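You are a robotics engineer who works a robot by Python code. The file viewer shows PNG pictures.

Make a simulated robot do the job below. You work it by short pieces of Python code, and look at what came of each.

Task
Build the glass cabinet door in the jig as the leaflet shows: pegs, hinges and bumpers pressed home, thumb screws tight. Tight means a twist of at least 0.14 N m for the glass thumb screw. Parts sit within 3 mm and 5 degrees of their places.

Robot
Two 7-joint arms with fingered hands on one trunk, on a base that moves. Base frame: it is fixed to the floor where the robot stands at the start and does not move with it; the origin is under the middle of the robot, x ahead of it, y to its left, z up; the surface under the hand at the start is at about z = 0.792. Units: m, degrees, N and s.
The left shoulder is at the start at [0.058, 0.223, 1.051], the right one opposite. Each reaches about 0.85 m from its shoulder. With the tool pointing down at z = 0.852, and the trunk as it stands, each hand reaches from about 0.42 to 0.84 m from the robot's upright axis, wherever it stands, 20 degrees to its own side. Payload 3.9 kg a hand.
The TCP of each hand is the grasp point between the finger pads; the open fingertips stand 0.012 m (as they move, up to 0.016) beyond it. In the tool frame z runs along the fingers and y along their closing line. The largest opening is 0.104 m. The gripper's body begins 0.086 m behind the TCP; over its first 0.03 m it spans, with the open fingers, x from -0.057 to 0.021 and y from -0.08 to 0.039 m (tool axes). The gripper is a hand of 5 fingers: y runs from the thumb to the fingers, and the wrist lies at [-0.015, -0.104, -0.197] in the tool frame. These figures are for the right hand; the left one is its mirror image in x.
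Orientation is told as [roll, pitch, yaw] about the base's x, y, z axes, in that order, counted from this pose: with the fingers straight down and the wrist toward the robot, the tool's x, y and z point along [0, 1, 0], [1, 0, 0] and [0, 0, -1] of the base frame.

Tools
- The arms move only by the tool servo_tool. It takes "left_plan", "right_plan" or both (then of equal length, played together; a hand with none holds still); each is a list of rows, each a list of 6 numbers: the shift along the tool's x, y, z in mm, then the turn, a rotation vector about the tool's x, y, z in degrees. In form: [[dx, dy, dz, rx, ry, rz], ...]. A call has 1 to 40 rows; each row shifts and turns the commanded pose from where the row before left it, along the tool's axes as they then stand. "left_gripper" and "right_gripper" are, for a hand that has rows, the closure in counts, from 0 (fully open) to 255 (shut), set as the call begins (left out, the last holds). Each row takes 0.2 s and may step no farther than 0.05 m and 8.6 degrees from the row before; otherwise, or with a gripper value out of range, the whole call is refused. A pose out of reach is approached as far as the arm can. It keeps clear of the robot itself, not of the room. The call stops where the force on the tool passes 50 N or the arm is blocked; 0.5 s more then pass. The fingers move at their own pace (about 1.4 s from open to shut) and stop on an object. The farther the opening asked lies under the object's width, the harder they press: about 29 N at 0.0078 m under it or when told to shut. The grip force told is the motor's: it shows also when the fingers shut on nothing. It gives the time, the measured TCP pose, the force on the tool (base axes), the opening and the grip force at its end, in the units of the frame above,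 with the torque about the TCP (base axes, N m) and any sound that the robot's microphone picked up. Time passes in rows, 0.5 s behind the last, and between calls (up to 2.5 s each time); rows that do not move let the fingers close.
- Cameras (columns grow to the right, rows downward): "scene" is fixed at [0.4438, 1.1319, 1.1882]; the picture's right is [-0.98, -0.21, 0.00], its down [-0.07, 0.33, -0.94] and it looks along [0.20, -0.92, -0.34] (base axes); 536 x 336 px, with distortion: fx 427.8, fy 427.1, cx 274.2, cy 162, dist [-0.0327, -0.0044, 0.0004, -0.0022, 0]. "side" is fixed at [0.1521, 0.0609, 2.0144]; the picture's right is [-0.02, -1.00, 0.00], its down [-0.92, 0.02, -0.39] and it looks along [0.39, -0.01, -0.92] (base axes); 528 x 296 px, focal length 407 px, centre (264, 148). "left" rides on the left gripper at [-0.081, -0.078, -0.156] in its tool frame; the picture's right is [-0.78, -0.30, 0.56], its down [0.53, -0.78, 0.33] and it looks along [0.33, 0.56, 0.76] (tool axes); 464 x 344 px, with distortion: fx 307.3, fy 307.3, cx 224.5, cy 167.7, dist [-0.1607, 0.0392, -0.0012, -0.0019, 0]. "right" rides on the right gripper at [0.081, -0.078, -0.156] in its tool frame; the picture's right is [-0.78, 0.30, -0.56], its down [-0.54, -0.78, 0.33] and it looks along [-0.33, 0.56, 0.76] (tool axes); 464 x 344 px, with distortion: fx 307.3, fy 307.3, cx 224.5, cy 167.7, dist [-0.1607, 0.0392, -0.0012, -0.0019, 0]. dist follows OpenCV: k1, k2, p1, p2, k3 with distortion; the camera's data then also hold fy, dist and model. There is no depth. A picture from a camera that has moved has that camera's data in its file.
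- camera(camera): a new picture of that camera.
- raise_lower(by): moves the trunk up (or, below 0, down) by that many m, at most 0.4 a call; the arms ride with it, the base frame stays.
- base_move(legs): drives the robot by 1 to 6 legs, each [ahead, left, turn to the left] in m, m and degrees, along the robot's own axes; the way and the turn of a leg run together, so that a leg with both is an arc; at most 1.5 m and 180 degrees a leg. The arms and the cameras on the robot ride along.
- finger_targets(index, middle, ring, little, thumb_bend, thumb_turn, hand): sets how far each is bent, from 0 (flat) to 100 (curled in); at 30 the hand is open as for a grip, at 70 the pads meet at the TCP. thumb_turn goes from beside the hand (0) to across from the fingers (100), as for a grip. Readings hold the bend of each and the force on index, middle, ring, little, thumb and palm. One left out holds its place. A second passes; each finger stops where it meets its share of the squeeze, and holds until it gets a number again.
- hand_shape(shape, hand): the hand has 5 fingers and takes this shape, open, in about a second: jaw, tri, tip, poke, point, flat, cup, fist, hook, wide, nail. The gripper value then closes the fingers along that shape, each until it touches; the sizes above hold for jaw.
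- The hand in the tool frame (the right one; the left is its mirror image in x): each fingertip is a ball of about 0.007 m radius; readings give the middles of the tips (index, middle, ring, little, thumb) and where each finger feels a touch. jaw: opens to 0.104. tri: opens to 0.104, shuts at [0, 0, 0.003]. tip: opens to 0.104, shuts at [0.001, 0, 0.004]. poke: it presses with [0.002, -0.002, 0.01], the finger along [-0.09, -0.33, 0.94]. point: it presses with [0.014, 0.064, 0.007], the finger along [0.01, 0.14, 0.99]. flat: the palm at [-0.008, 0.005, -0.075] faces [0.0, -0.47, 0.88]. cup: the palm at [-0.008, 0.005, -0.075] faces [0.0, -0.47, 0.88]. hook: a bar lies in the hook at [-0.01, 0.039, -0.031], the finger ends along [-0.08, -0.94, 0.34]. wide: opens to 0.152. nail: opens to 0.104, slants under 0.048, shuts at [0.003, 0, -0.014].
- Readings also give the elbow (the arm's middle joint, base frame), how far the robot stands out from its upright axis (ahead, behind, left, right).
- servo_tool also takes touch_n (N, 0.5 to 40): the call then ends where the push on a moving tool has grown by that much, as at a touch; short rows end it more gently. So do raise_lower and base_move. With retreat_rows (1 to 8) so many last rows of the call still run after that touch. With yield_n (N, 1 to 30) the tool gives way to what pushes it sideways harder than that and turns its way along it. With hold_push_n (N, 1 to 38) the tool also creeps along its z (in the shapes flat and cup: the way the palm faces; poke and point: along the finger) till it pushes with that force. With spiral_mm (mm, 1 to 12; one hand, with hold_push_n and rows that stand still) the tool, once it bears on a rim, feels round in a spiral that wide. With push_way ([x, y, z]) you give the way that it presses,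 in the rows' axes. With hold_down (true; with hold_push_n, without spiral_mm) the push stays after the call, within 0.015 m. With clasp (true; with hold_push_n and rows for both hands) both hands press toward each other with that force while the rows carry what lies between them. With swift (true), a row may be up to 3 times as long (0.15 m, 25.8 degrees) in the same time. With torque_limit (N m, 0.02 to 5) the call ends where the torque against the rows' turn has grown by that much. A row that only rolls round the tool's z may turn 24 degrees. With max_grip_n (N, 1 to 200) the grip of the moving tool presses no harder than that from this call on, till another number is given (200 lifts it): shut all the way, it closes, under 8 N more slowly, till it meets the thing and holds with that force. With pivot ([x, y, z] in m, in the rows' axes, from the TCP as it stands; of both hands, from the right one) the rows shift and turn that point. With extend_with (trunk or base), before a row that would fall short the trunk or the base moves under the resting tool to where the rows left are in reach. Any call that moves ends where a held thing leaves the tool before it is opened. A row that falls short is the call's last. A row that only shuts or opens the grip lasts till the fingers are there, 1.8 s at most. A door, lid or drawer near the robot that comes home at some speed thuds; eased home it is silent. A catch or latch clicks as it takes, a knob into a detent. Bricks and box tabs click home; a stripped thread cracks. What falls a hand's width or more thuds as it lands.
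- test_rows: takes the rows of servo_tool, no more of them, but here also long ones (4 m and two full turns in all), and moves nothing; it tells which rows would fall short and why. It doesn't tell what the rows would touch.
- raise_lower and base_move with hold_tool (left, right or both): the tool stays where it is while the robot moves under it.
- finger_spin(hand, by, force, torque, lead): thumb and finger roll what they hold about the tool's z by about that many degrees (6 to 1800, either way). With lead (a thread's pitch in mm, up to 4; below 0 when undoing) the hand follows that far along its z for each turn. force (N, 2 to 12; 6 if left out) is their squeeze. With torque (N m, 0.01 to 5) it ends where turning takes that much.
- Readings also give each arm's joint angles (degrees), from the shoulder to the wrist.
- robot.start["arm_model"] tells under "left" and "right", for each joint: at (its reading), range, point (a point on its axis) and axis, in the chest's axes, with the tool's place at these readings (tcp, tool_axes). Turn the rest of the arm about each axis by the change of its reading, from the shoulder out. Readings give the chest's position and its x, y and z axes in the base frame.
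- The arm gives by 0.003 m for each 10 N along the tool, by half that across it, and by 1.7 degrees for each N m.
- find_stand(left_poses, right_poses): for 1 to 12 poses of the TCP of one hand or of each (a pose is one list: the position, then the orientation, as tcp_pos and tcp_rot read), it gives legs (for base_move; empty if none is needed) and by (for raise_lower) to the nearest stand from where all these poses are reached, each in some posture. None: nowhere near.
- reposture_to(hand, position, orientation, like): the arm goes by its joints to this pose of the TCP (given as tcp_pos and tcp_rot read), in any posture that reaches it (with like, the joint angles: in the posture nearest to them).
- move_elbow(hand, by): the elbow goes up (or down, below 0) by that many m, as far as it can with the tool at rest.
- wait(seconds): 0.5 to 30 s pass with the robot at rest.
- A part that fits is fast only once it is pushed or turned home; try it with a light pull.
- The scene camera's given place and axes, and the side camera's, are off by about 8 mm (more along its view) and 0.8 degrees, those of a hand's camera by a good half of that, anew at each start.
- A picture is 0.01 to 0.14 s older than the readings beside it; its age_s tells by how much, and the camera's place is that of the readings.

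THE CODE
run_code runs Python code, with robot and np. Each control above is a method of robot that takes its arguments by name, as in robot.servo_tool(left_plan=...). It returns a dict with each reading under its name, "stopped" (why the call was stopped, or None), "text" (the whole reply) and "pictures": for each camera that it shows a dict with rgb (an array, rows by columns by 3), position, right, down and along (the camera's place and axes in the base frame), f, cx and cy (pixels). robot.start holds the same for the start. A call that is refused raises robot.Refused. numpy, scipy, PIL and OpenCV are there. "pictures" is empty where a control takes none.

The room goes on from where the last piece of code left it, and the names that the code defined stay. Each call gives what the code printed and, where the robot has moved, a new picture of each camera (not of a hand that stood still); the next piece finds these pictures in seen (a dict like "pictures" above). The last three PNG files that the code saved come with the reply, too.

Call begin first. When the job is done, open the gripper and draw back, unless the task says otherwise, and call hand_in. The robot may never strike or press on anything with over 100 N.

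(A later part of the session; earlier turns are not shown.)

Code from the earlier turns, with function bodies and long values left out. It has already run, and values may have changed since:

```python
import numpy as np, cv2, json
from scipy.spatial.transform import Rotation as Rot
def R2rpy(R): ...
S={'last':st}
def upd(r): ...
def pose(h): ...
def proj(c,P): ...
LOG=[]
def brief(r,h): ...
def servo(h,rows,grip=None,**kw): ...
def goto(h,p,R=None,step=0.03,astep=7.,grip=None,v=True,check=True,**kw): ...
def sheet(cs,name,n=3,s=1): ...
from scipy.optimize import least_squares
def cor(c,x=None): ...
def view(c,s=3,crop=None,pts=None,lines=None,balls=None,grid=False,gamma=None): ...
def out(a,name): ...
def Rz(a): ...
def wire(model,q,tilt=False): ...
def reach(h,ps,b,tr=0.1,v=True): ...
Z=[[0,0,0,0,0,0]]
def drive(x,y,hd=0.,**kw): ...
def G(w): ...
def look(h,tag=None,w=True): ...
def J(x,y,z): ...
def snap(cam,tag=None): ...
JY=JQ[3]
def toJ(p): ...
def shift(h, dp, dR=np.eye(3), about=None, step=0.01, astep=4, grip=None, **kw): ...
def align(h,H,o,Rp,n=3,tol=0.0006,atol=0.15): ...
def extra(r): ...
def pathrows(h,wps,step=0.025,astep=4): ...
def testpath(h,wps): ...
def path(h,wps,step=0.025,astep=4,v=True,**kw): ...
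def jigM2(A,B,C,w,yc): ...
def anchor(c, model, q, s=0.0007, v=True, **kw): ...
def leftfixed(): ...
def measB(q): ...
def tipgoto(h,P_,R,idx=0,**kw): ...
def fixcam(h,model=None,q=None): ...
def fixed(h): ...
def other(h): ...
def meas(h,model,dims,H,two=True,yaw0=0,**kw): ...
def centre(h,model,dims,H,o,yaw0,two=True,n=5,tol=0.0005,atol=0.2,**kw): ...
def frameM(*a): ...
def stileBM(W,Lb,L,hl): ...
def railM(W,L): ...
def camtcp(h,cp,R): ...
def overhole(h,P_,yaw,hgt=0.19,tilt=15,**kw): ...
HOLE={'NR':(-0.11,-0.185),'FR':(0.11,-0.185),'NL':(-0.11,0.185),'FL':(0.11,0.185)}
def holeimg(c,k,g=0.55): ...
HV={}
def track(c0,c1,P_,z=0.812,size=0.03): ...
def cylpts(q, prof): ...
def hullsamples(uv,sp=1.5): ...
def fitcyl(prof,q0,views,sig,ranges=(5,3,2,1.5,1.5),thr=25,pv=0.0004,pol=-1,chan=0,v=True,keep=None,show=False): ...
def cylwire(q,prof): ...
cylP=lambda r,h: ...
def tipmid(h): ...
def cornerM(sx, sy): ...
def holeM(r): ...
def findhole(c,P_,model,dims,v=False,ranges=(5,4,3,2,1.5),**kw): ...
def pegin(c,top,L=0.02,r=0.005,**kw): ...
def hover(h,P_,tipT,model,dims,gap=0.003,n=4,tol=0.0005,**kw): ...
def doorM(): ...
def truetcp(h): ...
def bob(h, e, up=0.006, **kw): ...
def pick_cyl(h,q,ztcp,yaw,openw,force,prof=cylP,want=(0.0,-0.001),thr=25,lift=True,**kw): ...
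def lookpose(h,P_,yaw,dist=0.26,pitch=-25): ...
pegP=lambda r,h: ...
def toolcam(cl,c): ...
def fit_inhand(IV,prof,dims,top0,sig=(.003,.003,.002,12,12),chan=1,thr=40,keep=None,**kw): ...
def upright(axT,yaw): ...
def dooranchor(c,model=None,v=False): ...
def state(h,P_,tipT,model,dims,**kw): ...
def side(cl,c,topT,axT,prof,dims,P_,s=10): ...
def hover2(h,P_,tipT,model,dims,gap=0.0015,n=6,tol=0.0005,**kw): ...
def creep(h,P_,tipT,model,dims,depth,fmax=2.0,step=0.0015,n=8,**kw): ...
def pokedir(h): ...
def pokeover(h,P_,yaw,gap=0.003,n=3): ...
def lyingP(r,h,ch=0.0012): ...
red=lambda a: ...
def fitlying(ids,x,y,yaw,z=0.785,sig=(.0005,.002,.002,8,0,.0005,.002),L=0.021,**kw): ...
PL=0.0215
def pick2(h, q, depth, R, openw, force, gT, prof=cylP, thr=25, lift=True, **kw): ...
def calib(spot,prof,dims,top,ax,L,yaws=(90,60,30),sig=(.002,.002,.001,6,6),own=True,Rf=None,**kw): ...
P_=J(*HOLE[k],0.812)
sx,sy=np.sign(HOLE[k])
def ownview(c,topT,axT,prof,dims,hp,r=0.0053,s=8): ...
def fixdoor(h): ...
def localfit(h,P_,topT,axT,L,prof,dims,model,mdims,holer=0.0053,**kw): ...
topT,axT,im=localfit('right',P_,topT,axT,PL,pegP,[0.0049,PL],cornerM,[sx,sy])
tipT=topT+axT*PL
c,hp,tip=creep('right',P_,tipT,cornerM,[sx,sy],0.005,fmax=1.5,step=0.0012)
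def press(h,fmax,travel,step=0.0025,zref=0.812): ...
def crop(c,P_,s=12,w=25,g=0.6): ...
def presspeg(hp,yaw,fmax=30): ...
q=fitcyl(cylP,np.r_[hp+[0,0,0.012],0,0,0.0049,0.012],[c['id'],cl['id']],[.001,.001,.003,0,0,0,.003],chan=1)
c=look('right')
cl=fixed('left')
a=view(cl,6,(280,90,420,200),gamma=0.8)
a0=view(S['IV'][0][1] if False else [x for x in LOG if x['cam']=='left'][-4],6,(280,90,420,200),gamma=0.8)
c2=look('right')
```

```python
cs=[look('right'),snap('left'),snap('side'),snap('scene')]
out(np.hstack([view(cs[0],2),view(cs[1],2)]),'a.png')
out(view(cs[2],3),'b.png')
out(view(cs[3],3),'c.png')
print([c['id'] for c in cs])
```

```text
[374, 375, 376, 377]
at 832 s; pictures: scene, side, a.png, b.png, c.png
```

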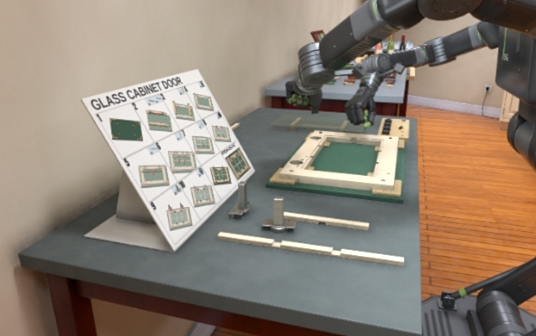

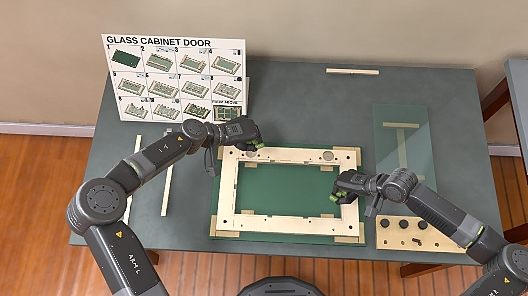

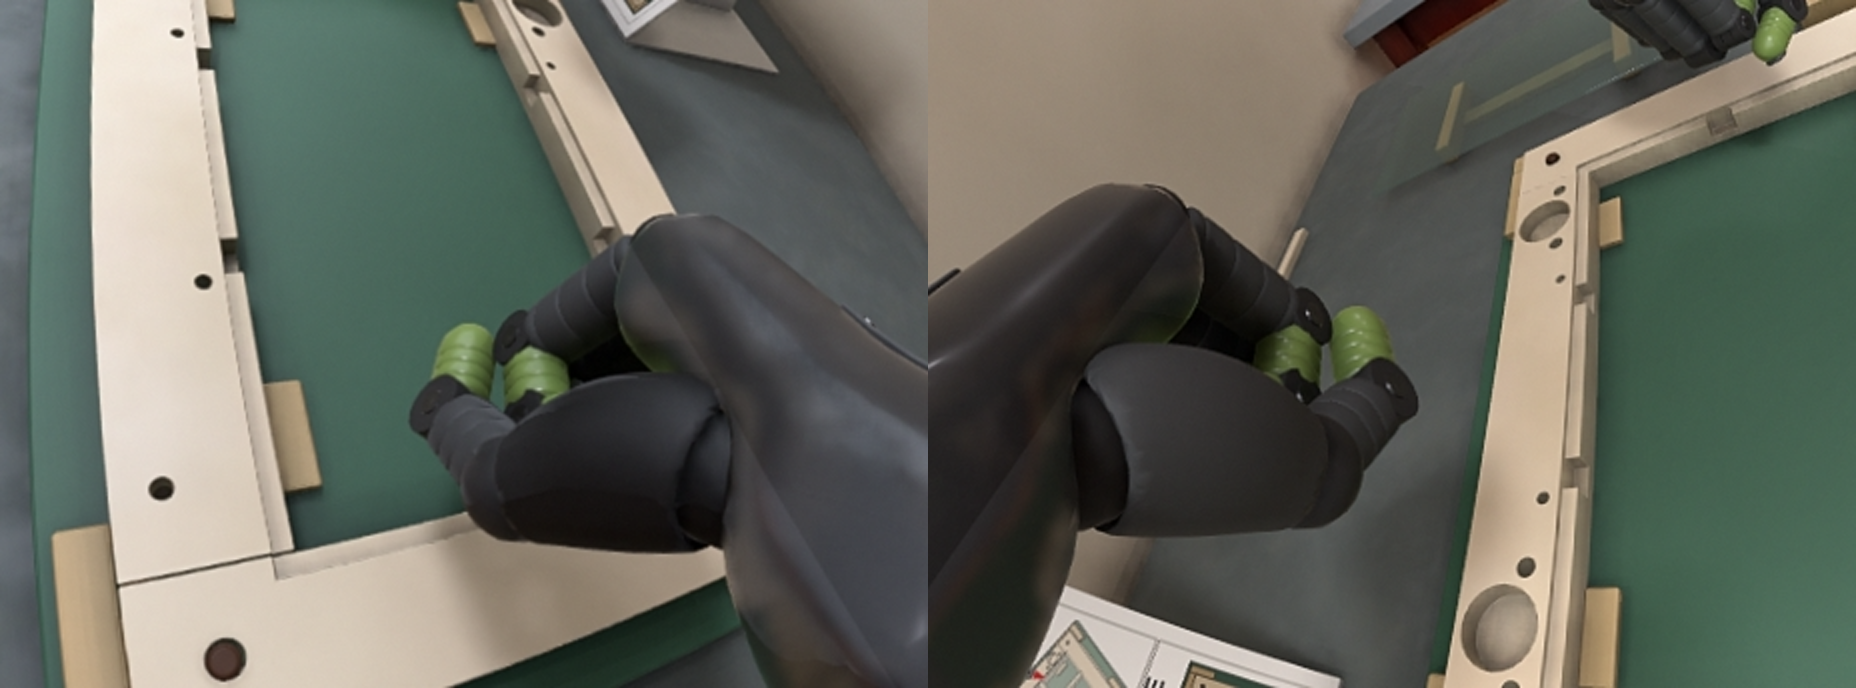

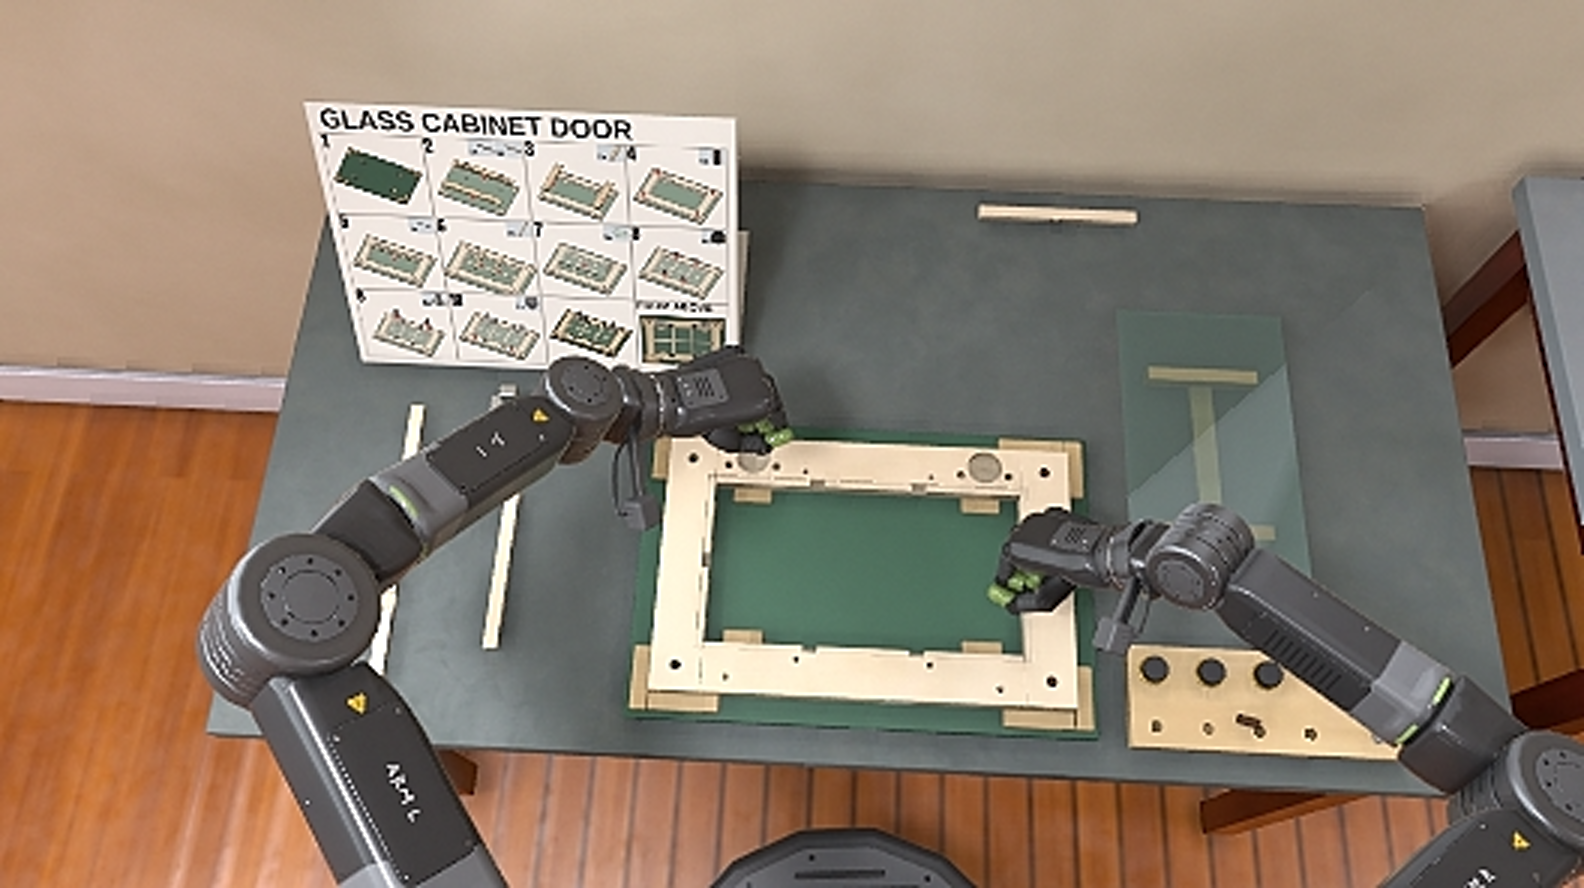

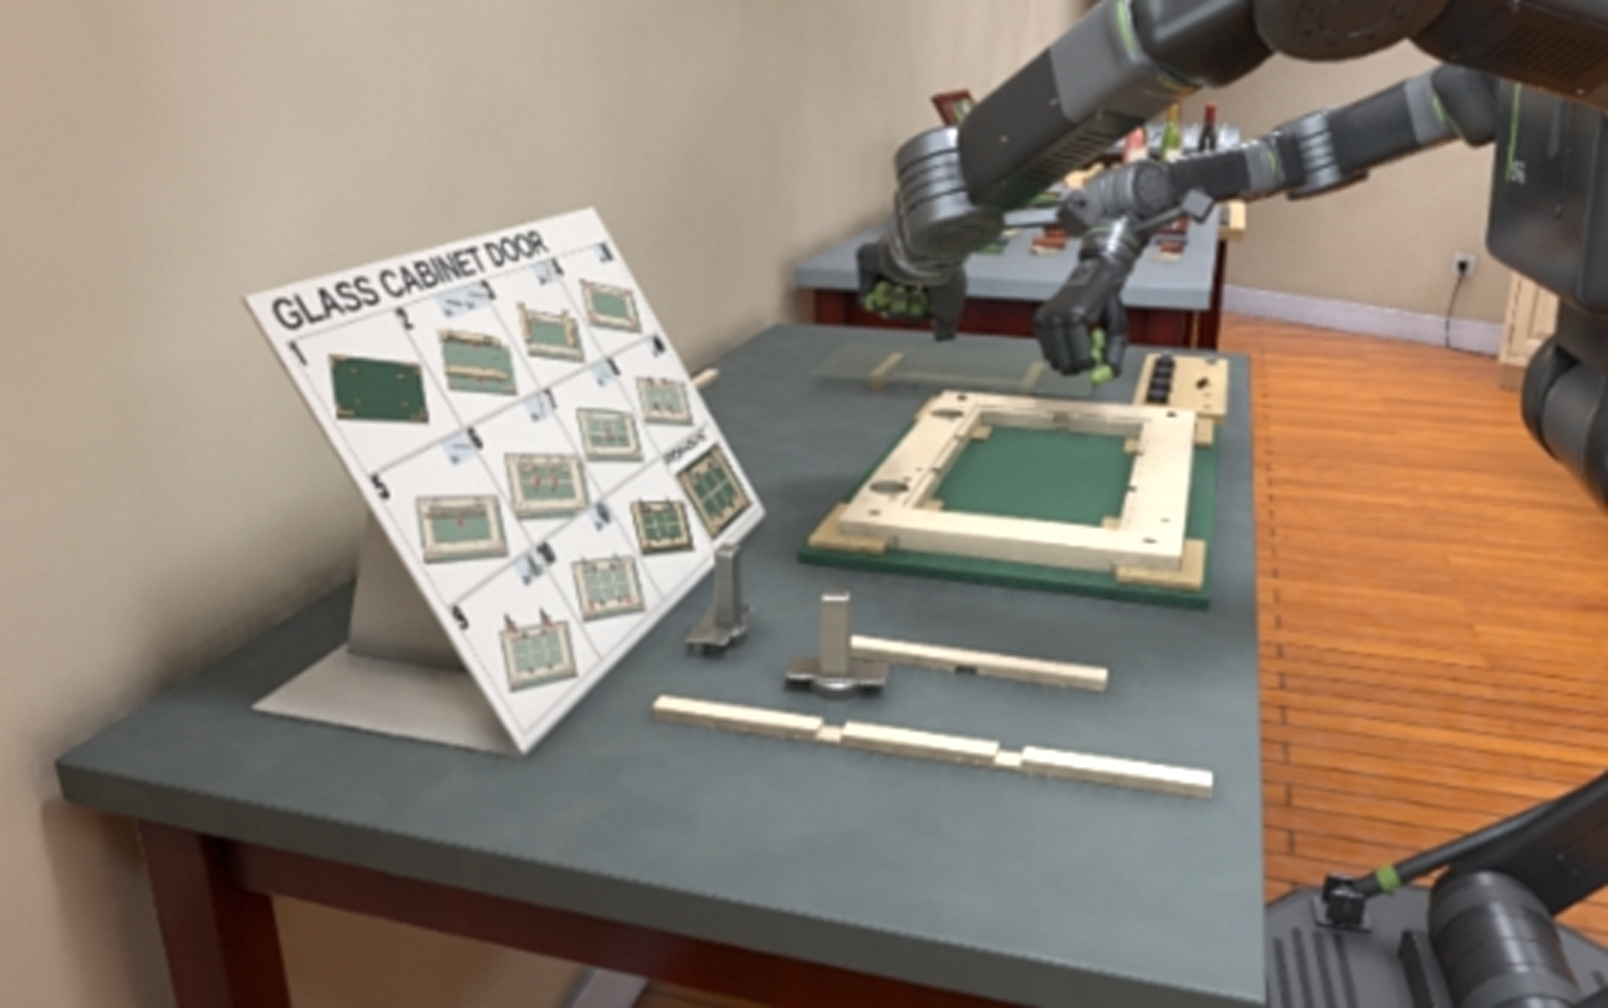

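```python
shift('right',[0,0,0.05],step=0.02)
PFR=J(0.11,-0.185,0.812);PNR=J(-0.11,-0.185,0.812)
ims=[];ids={'FR':[],'NR':[]}
for nm,P_ in (('NR',PNR),('FR',PFR)):
  for yw,pt in ((50,-30),(90,-30)):
    p,R=lookpose('right',P_,yw,0.25,pt)
    print(nm,p.round(3))
    p[2]=max(p[2],0.85)
    if goto('right',p,R,v=False) is None: continue
    c=look('right');dooranchor(c);ids[nm].append(c['id']);ims.append(crop(c,P_,s=10,w=22,g=1.0))
    print(c['position'].round(3))
out(np.hstack(ims),'a.png')
```

```text
NR [ 0.414 -0.312  0.847]
[ 0.258 -0.369  0.945]
NR [ 0.485 -0.273  0.847]
[ 0.402 -0.417  0.948]
FR [ 0.633 -0.328  0.847]
[ 0.474 -0.385  0.948]
FR [ 0.704 -0.288  0.847]
NOT MOVED right [ 0.7044 -0.2884  0.85  ] [ -0. -30.  90.] right hand would fall short: row 4, 5, 6 (row 4: the arm is stretched; short by 0.011 m and 5.0 degrees; the last pose is in reach with the trunk moved by -0.2 m; with extend_with the robot looks for a place from which the rows are in reach)
right fingertips at the last pose, as now bent (base frame): [[0.701, -0.324, 0.896], [0.716, -0.325, 0.895], [0.731, -0.33, 0.899], [0.743, -0.331, 0.903], [0.686, -0.284, 0.875]]
at 840 s; pictures: scene, right, side, a.png
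```

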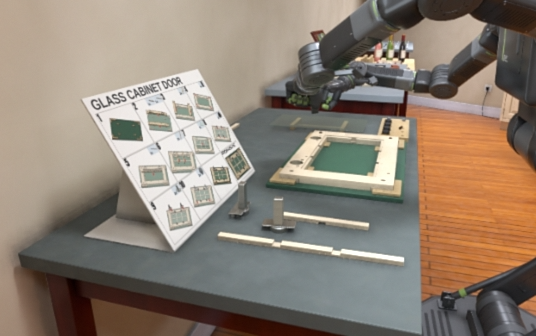

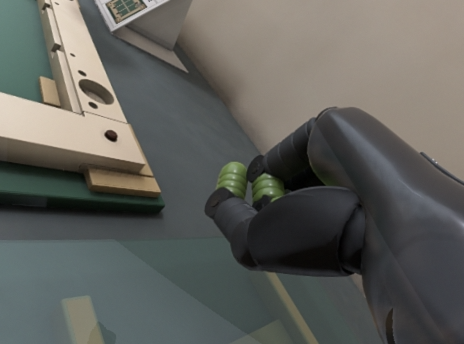

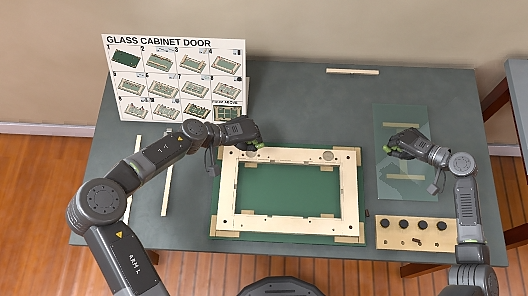

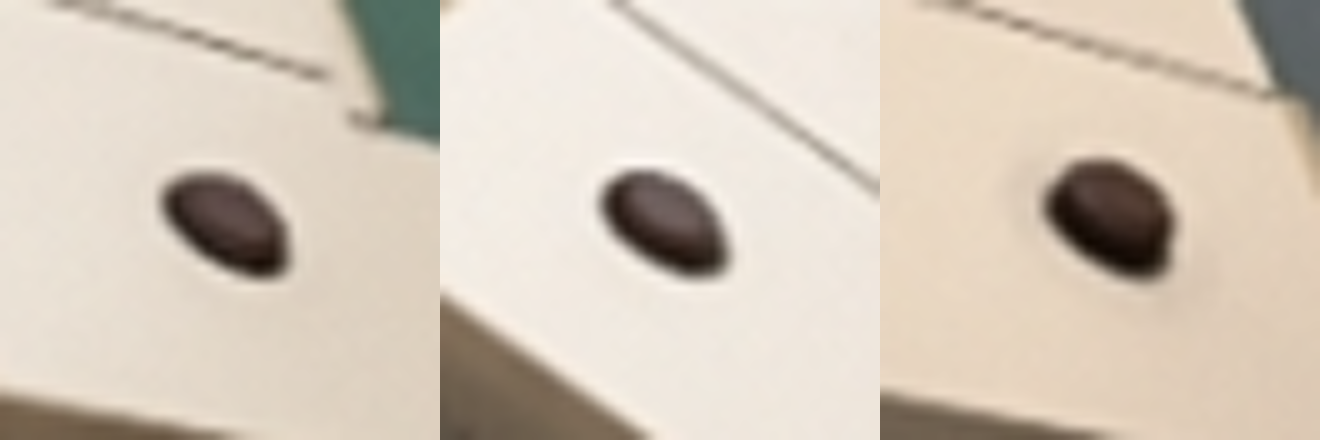

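```python
goto('right',[0.60,-0.23,0.90],[0,0,45])
upd(robot.hand_shape(shape='poke',hand='right'));servo('right',Z*3)
p,R=lookpose('left',PFR,-60,0.27,-30);print(p)
p[2]=max(p[2],0.86)
t=pokeover('right',PFR+[0,0,0.003],45)
print(t,pose('right')[0],R2rpy(pose('right')[1]))
c=look('right');dooranchor(c);out(view(c,2),'a.png')
print(S['last']['right_fingertips'])
```

```text
right pos [0.6029, -0.232, 0.8991] rot [0.0, 0.1, 45.1] F [0.8, -0.4, 0.1] T [0.0, 0.02, -0.03] w 0.0 gf 0.0 ff [0.0, 0.1, 0.0, 0.1, 0.1, 0.1] stopped None {}
[ 0.6415 -0.0803  0.8627]
  finger off [ 0.8 -0.2  0. ]
[0.0032 0.0007 0.0031] [ 0.6168 -0.2141  0.8253] [  5.4 -19.3  43.8]
[[0.0031, 0.0003, 0.0026], [-0.0087, -0.0044, -0.0475], [-0.0252, -0.007, -0.0554], [-0.0365, -0.0089, -0.0606], [0.0061, -0.0036, -0.0413]]
at 852 s; pictures: scene, right, side, a.png
```

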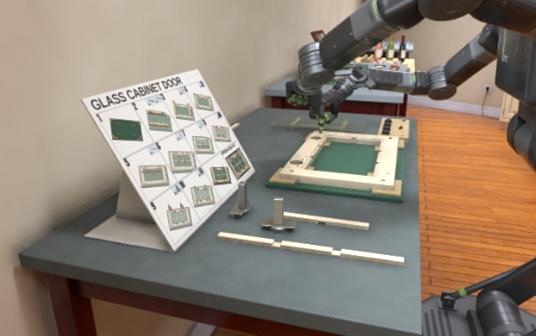

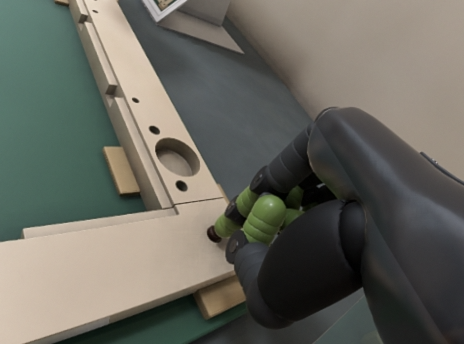

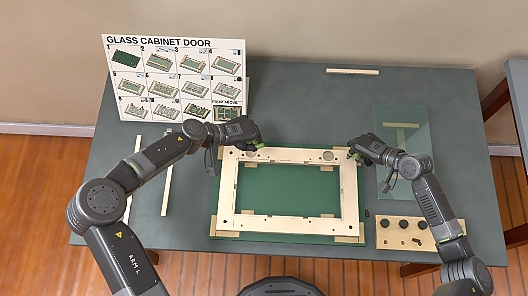

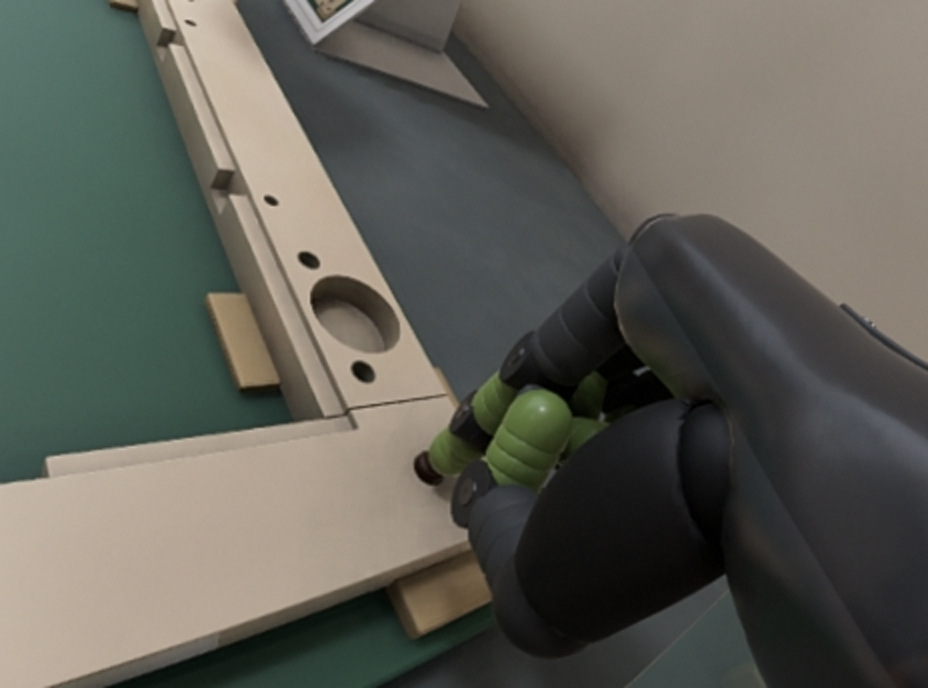

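```python
p,R=lookpose('left',PFR,-62,0.31,-30);print(p)
goto('left',p,R)
cl=fixdoor('left');a0=crop(cl,PFR+[0,0,0.004],s=10,w=22,g=0.8)
press('right',10,0.012,step=0.002)
a1=crop(fixed('left'),PFR+[0,0,0.004],s=10,w=22,g=0.8)
c=look('right');dooranchor(c);print(toJ(c['tp']+c['tR']@np.array(S['last']['right_fingertips'][0]))*1000,S['last'].get('right_touch'))
out(np.hstack([a0,a1,crop(c,PFR+[0,0,0.004],s=10,w=22,g=0.8)]),'a.png')
```

```text
[ 0.6311 -0.05    0.8827]
left pos [0.6291, -0.052, 0.8842] rot [-0.1, -29.7, -61.9] F [-1.0, 0.7, 1.1] T [-0.01, 0.01, 0.02] w 0.0002 gf 0.0 ff [0.0, 0.0, 0.0, 0.1, 0.0, 0.1] stopped None {}
  press 2.6mm/1N 1.1mm/4N 0.8mm/5N 1.0mm/6N 0.4mm/8N 0.5mm/11N at [ 112.7 -187.4] [0.27, -0.56, 10.63]
[ 112.7449 -186.7023  820.0417] [[0.0023, -0.002, 0.0067], None, None, None, None]
at 863 s; pictures: scene, right, left, side, a.png
```

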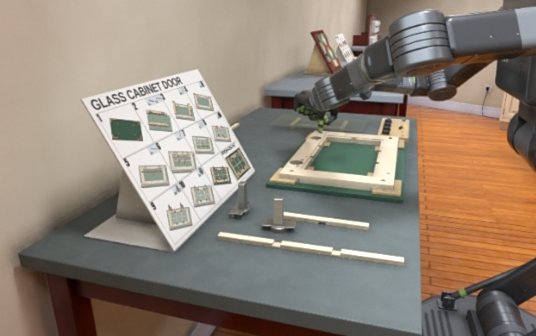

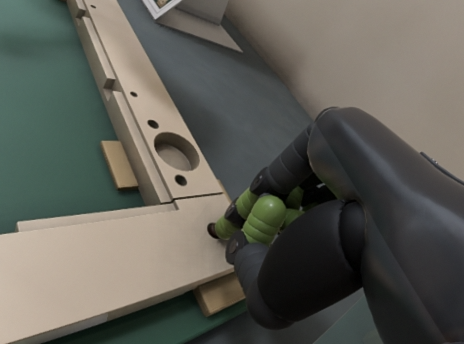

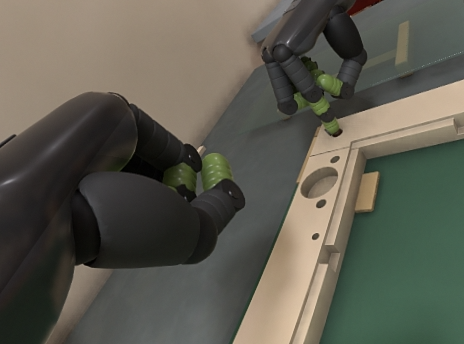

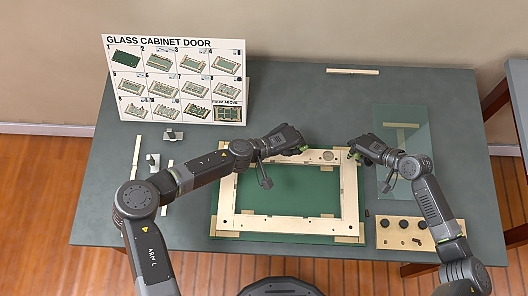

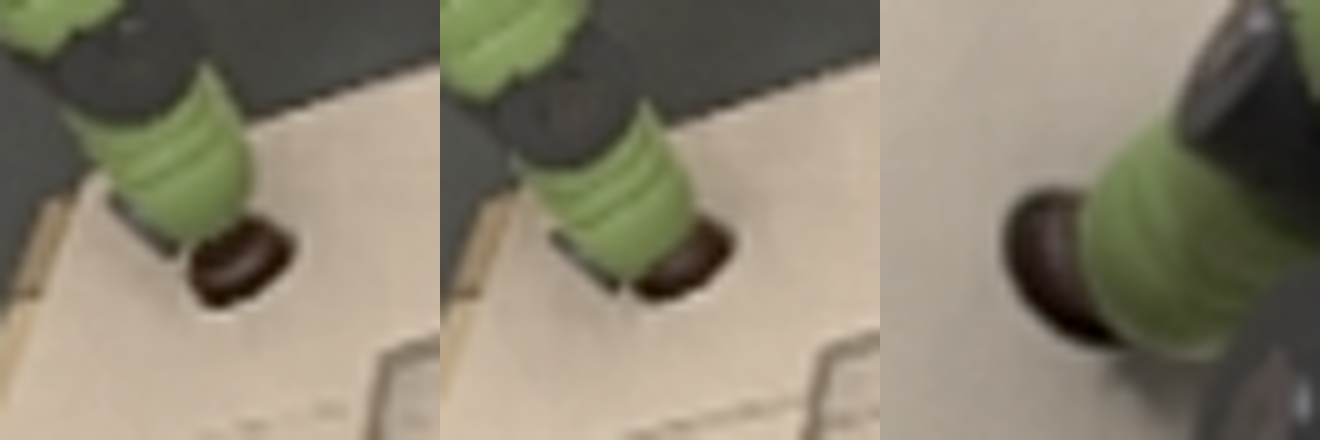

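```python
shift('right',[0,0,0.012],step=0.004)
shift('right',Rz(JY)@[-0.003,0.002,0])
def tipJ(h='right'):
    c=look(h);dooranchor(c);t=toJ(c['tp']+c['tR']@np.array(S['last'][h+'_fingertips'][0]))*1000;return c,t.round(1)
print(tipJ()[1])
press('right',4,0.014,step=0.002)
c,t=tipJ();print(t)
a1=crop(fixed('left'),PFR+[0,0,0.004],s=10,w=22,g=0.8)
out(np.hstack([a1,crop(c,PFR+[0,0,0.004],s=10,w=22,g=0.8)]),'a.png')
```

```text
[ 108.8 -183.3  825.7]
  press 4.6mm/0N 1.3mm/2N 0.5mm/2N -0.2mm/7N at [ 112.  -184.9] [-0.53, 0.89, 6.54]
[ 109.2 -183.9  820. ]
at 871 s; pictures: scene, right, side, a.png
```

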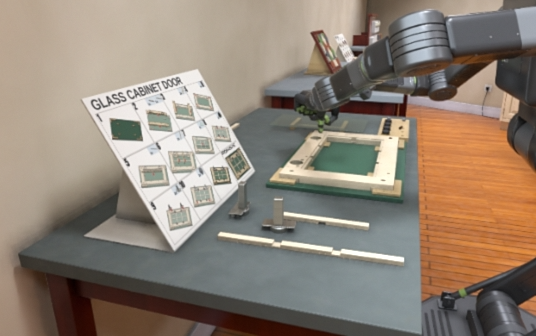

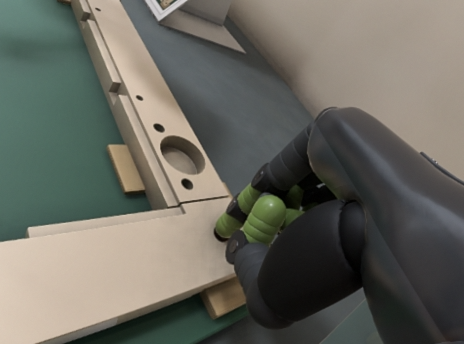

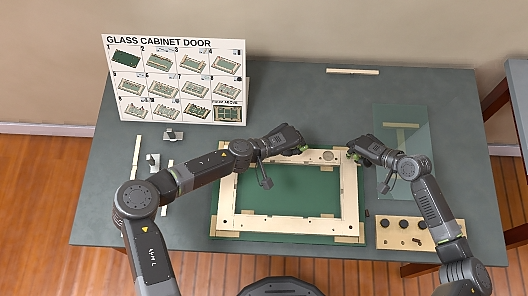

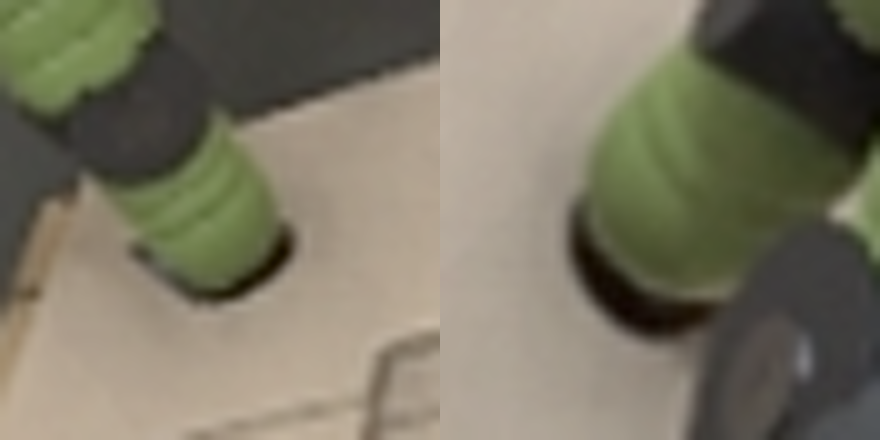

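```python
press('right',33,0.04,step=0.0025)
c,t=tipJ();print(t)
a1=crop(fixed('left'),PFR+[0,0,0.004],s=10,w=22,g=0.8)
r=shift('right',[0,0,0.045],step=0.006);print(extra(r))
a2=crop(fixed('left'),PFR+[0,0,0.004],s=10,w=22,g=0.8)
out(np.hstack([a0,a1,a2]),'a.png')
```

```text
press -0.3mm/9N -1.1mm/10N -0.5mm/15N -1.2mm/18N -1.3mm/20N -0.9mm/24N -0.9mm/28N -2.4mm/31N -2.5mm/34N at [ 110.9 -183.8] [-5.92, -1.76, 34.29]
[ 109.3 -183.1  818. ]
{}
at 886 s; pictures: scene, right, side, a.png
```

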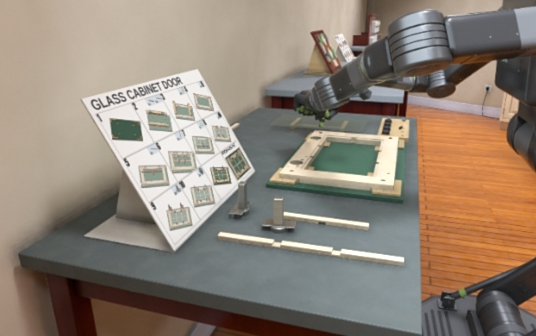

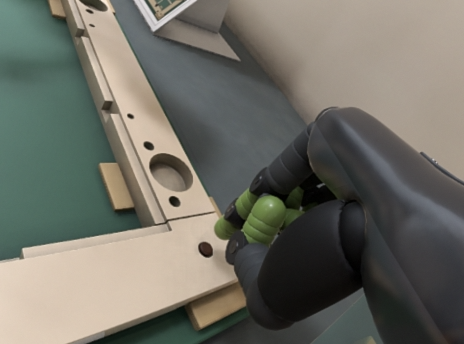

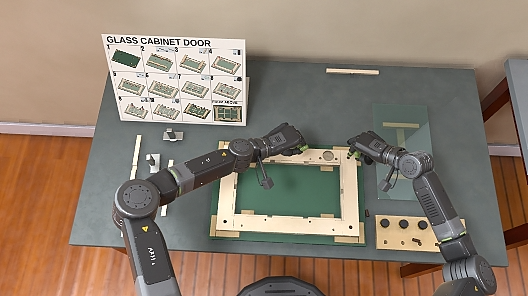

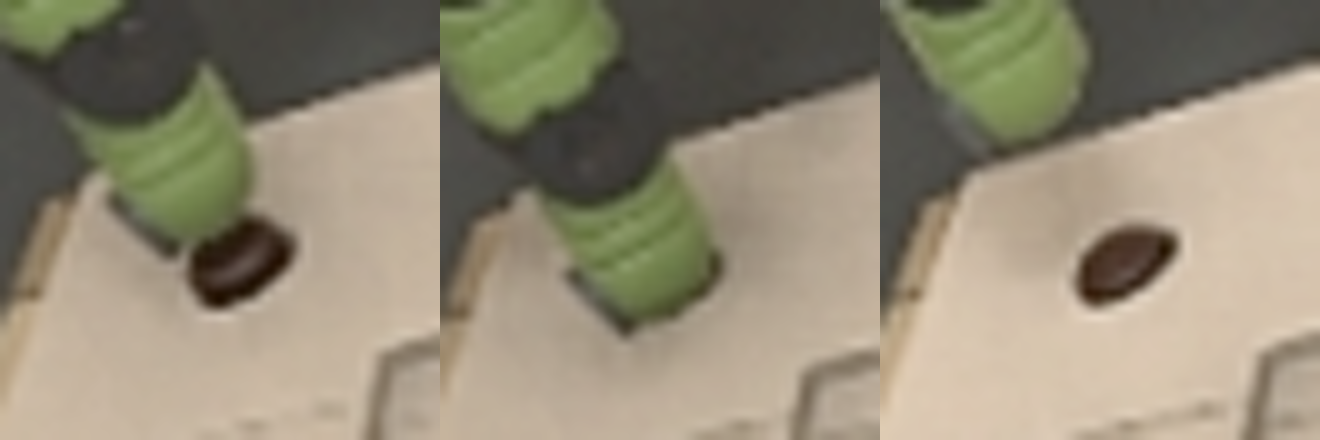

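```python
def press2(h,P_,yaw,fmax=33,watch=True,gap=0.003):
    # centred press with the poke finger; P_ = top of the thing
    if pokeover(h,P_,yaw,gap=gap) is None: return None
    for k in range(4):
        press(h,2.5,0.016,step=0.002)
        c,t=tipJ(h);e=toJ(P_)[:2]*1000-t[:2];print('  contact off',e.round(1),t)
        if np.linalg.norm(e)<1.6 or k==3: break
        shift(h,[0,0,0.008],step=0.004);shift(h,Rz(JY)@np.r_[e*0.001*0.9,0])
    press(h,fmax,0.05,step=0.0025)
    c,t=tipJ(h);print('  end',t,S['last'][h+'_mean force'])
    a1=crop(fixed(other(h)),P_,s=10,w=22,g=0.8) if watch else None
    r=shift(h,[0,0,0.045],step=0.006);print(extra(r))
    return np.hstack([a1,crop(fixed(other(h)),P_,s=10,w=22,g=0.8)]) if watch else None
shift('right',[0,0,0.02],step=0.02)
p,R=lookpose('left',PNR,-80,0.31,-30);print(p)
goto('left',p,R)
cl=fixdoor('left');a0=crop(cl,PNR+[0,0,0.0015],s=10,w=22,g=0.8)
goto('right',[PNR[0],PNR[1],0.87],pose('right')[1])
a=press2('right',PNR+[0,0,0.0015],45)
out(np.hstack([a0,a]),'a.png')
```

```text
[ 0.4603 -0.0474  0.8827]
left pos [0.4595, -0.0468, 0.8838] rot [-0.3, -30.0, -79.8] F [0.0, 0.2, 0.3] T [0.01, -0.03, 0.01] w 0.0002 gf 0.1 ff [0.0, 0.0, 0.1, 0.1, 0.1, 0.1] stopped None {}
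right pos [0.3935, -0.1967, 0.8706] rot [5.6, -19.4, 43.9] F [-0.7, 0.4, 0.1] T [0.0, -0.03, 0.0] w 0.0 gf 0.1 ff [0.1, 0.0, 0.0, 0.1, 0.0, 0.0] stopped None {}
  finger off [-0.9 -0.3  0.1]
  press 2.8mm/-0N 1.7mm/1N 0.6mm/3N at [-106.9 -186.6] [-0.55, 0.59, 2.85]
  contact off [-1.   1.7] [-109.  -186.7  820.2]
  press 4.0mm/-1N 2.8mm/0N 1.0mm/1N 1.3mm/3N at [-107.5 -185.2] [0.09, -0.49, 2.62]
  contact off [-0.7 -0. ] [-109.3 -185.   820.5]
  press 0.6mm/8N -1.1mm/12N 0.6mm/16N 0.5mm/21N -2.6mm/25N -0.9mm/30N 0.7mm/31N 1.3mm/36N at [-106.9 -183.4] [5.06, 2.75, 35.73]
  end [-108.  -183.4  820.2] [4.69, 2.44, 35.79]
{}
at 924 s; pictures: scene, right, left, side, a.png
```

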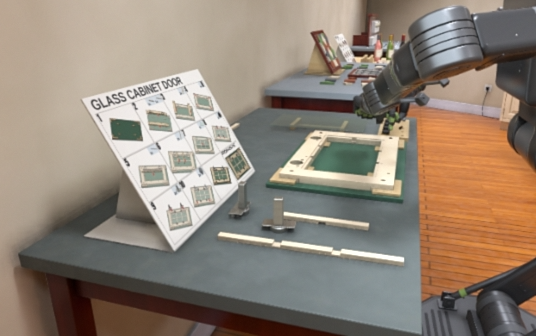

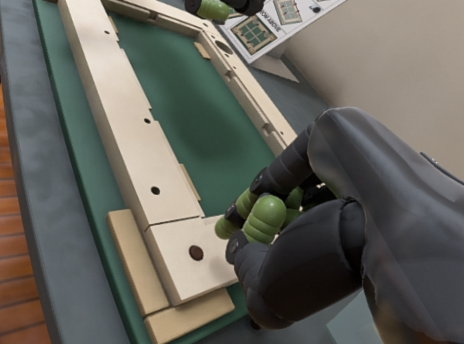

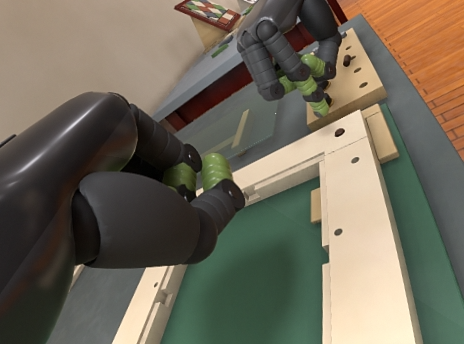

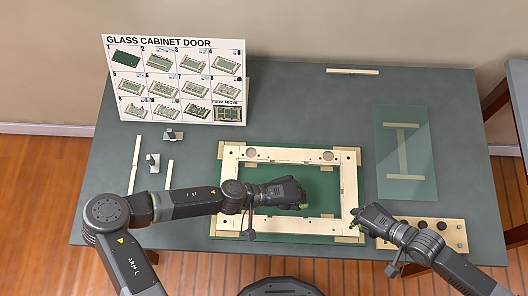

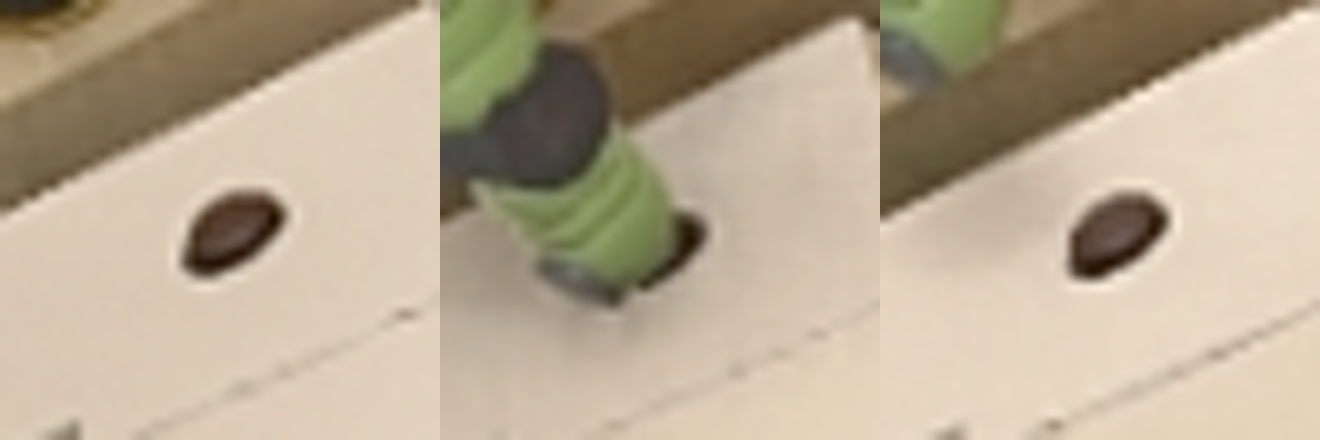

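```python
goto('left',[0.52,0.15,0.93],[0,-25,-70])
goto('right',[0.42,-0.28,0.90],[0,0,45])
upd(robot.hand_shape(shape='fist',hand='right'))
PB=np.array([0.357,-0.387,0.801]);PA=np.array([0.4439,-0.256,0.785])
idsB=[];idsA=[]
for yw,pt,P_ in ((45,0,PB),(0,0,PB),(-20,0,PB)):
    p,R=lookpose('right',P_,yw,0.235,pt);print(p.round(3))
    p[2]=max(p[2],0.835)
    if goto('right',p,R,v=False) is None: continue
    c=look('right');idsB.append(c['id'])
sheet([LOG[i] for i in idsB],'a.png',3)
Pc,yB,dm,ims=fitlying(idsB,PB[0],PB[1],72,z=0.801);print(Pc,yB,dm)
out(np.hstack(ims),'b.png')
```

```text
left pos [0.5225, 0.1506, 0.9293] rot [0.3, -25.2, -70.4] F [0.2, 0.9, -0.8] T [-0.05, 0.0, 0.0] w 0.0002 gf 0.1 ff [0.0, 0.1, 0.0, 0.1, 0.1, 0.0] stopped None {}
right pos [0.4212, -0.2813, 0.9024] rot [0.0, -0.3, 45.0] F [0.0, 0.2, 0.4] T [-0.01, 0.01, -0.03] w 0.0 gf 0.0 ff [0.1, 0.0, 0.1, 0.0, 0.0, 0.0] stopped None {}
[ 0.389 -0.48   0.857]
[ 0.314 -0.476  0.857]
[ 0.286 -0.456  0.857]
cyl [ 0.0004  0.0018  0.0009 -0.9336  0.      0.0048  0.0218] [50, 54, 54]
[ 0.3556 -0.3856  0.8006] 72.93361740188769 [0.0048 0.0218]
at 936 s; pictures: scene, right, left, side, a.png, b.png
```

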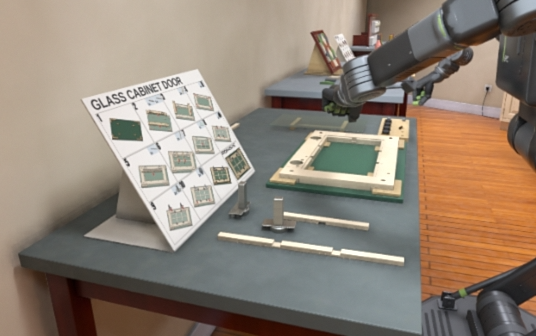

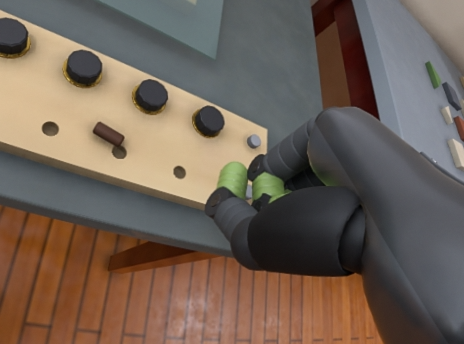

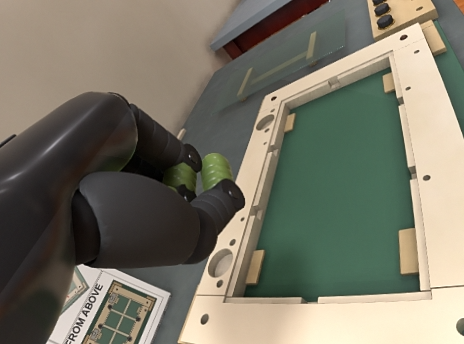

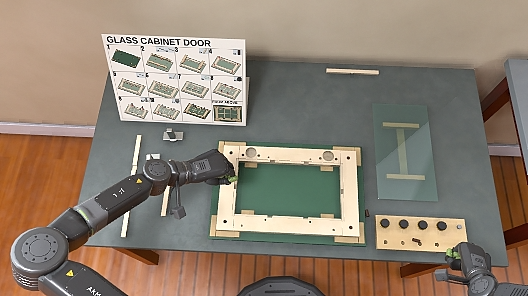

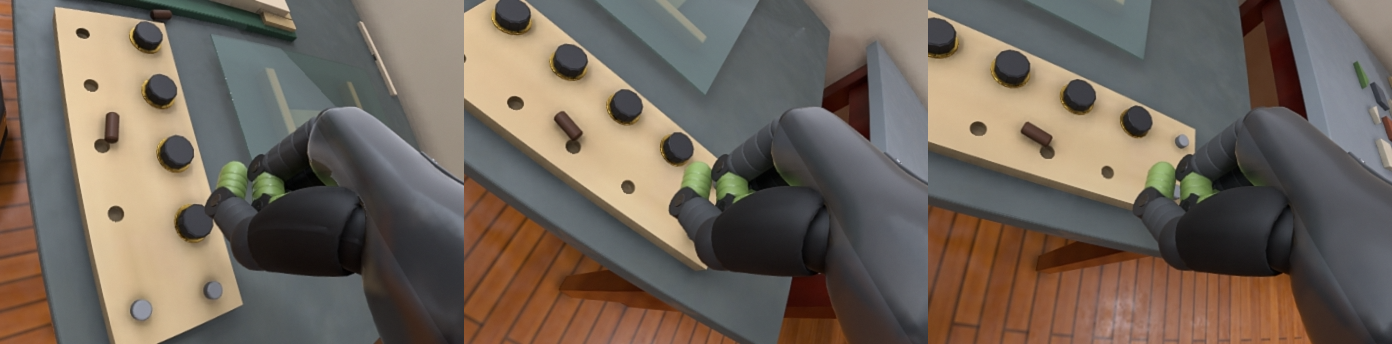

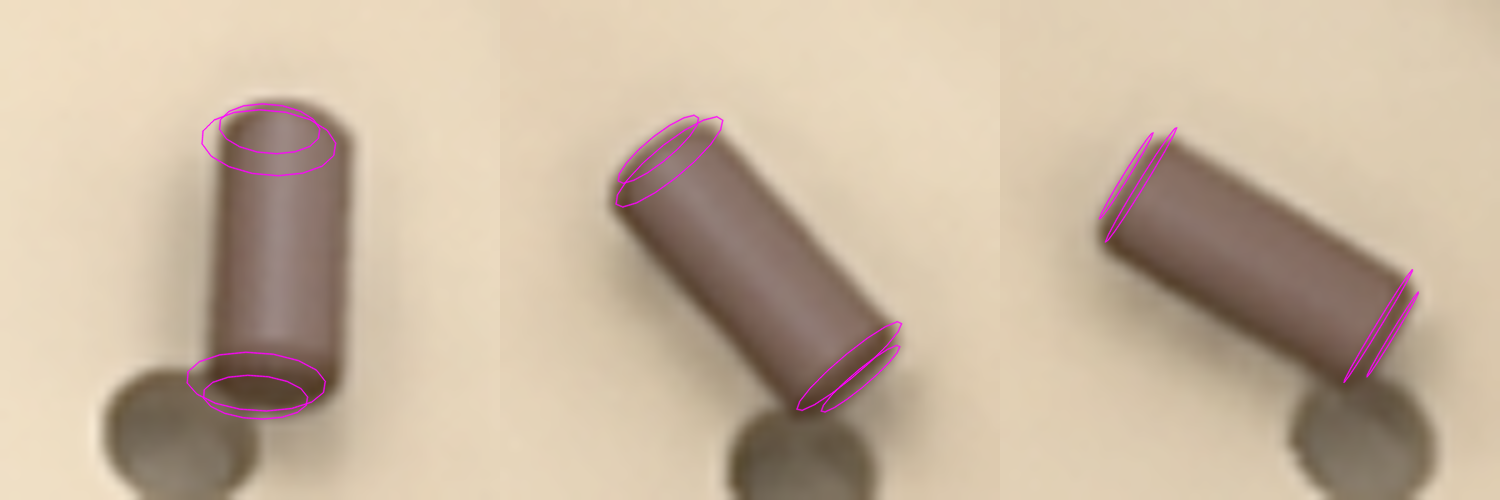

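```python
PB=Pc.copy()
PNL=J(-0.11,0.185,0.812);PFL=J(0.11,0.185,0.812);print(PNL,PFL)
for b in ([0.06,0,0],[-0.02,0,0],[0.06,0.1,0],[0.06,0.2,0],[0.15,0.2,0]):
    print(b,'pickB',reach('right',[[0.356,-0.386,0.80,0,0,-17]],b,v=False),'pickA',reach('right',[[0.444,-0.258,0.785,0,0,7]],b,v=False),
      'centre',reach('right',[[0.53,-0.02,0.80,r,0,yw] for yw in(86,60) for r in(0,-50,-60,40)],b,v=False),
      'NL',reach('right',[[PNL[0],PNL[1],0.825,r,0,yw] for r in(0,40) for yw in(0,45,90)],b,v=False),
      'FL',reach('right',[[PFL[0],PFL[1],0.825,r,0,yw] for r in(0,40) for yw in(0,45,90)],b,v=False))
```

```text
[0.4214 0.1745 0.812 ] [0.6409 0.1591 0.812 ]
[0.06, 0, 0] pickB [8.] pickA [17.] centre [52. 32. 32. 25. 48. 34. 36. 46.] NL [12. 24. 27. 34. 38. 17.] FL [   7.   16.  -24.   28.  -20. -148.]
[-0.02, 0, 0] pickB [20.] pickA [32.] centre [ 41.  48.  47. -68.  47.  45.  43.  -2.] NL [ 12.  24.  23.  34.  32. -35.] FL [ -42.  -44. -101.   15. -102. -224.]
[0.06, 0.1, 0] pickB [22.] pickA [24.] centre [56. 28. 28. 27. 44. 26. 27. 41.] NL [24. 29. 41. 22. 42. 34.] FL [  26.   34.   22.   44.   26. -115.]
[0.06, 0.2, 0] pickB [39.] pickA [37.] centre [52. 31. 31. 16. 47. 24. 25. 33.] NL [19. 19. 33. 15. 38. 34.] FL [ 43.  48.  37.  57.  34. -99.]
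[0.15, 0.2, 0] pickB [32.] pickA [26.] centre [38. 17. 18. 32. 28. 10. 12. 43.] NL [ 7.  4. 15.  3. 20. 42.] FL [ 36.  44.  52.  38.  55. -11.]
at 936 s; pictures: none, as the robot has not moved
```

```python
goto('right',[0.36,-0.45,0.92],[0,0,0])
drive(0.05,0.15)
upd(robot.hand_shape(shape='nail',hand='right'))
r=servo('right',Z*7,G(0.021));brief(r,'right');print(r['right_fingertips'])
goto('right',[PB[0],PB[1],0.83],[0,0,-17.1])
c=look('right');cs=snap('scene')
tips=[c['tp']+c['tR']@np.array(t) for t in S['last']['right_fingertips']]
print(S['last']['right_fingertips'],S['last']['right_width'])
out(view(c,3,balls=[(t,0.007) for t in tips]),'a.png')
```

```text
right pos [0.3605, -0.4508, 0.9217] rot [-0.1, -0.3, 0.1] F [-0.5, 0.5, 0.0] T [0.0, 0.02, 0.03] w 0.0956 gf 0.1 ff [0.0, 0.0, 0.0, 0.0, 0.0, 0.0] stopped None {}
base [0.0501 0.1369 0.3   ] None {}
right pos [0.3517, -0.3096, 0.9206] rot [0.2, -0.1, 0.0] F [0.9, -0.7, 1.0] T [-0.02, 0.02, 0.02] w 0.0212 gf 0.1 ff [0.0, 0.0, 0.0, 0.0, 0.0, 0.0] stopped None {}
[[0.0026, 0.0184, -0.0138], [-0.0084, -0.0043, -0.0462], [-0.0258, -0.0067, -0.0554], [-0.0361, -0.0084, -0.0623], [0.0023, -0.0184, -0.0143]]
right pos [0.3553, -0.3868, 0.8292] rot [0.0, 0.0, -17.3] F [-0.1, -0.4, 0.2] T [0.01, 0.0, 0.02] w 0.0212 gf 0.0 ff [0.0, 0.0, 0.1, 0.0, 0.0, 0.0] stopped None {}
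[[0.0026, 0.0184, -0.0138], [-0.0084, -0.0043, -0.0462], [-0.0258, -0.0067, -0.0554], [-0.0361, -0.0084, -0.0623], [0.0023, -0.0184, -0.0143]] 0.0212
at 945 s; pictures: scene, right, left, side, a.png
```

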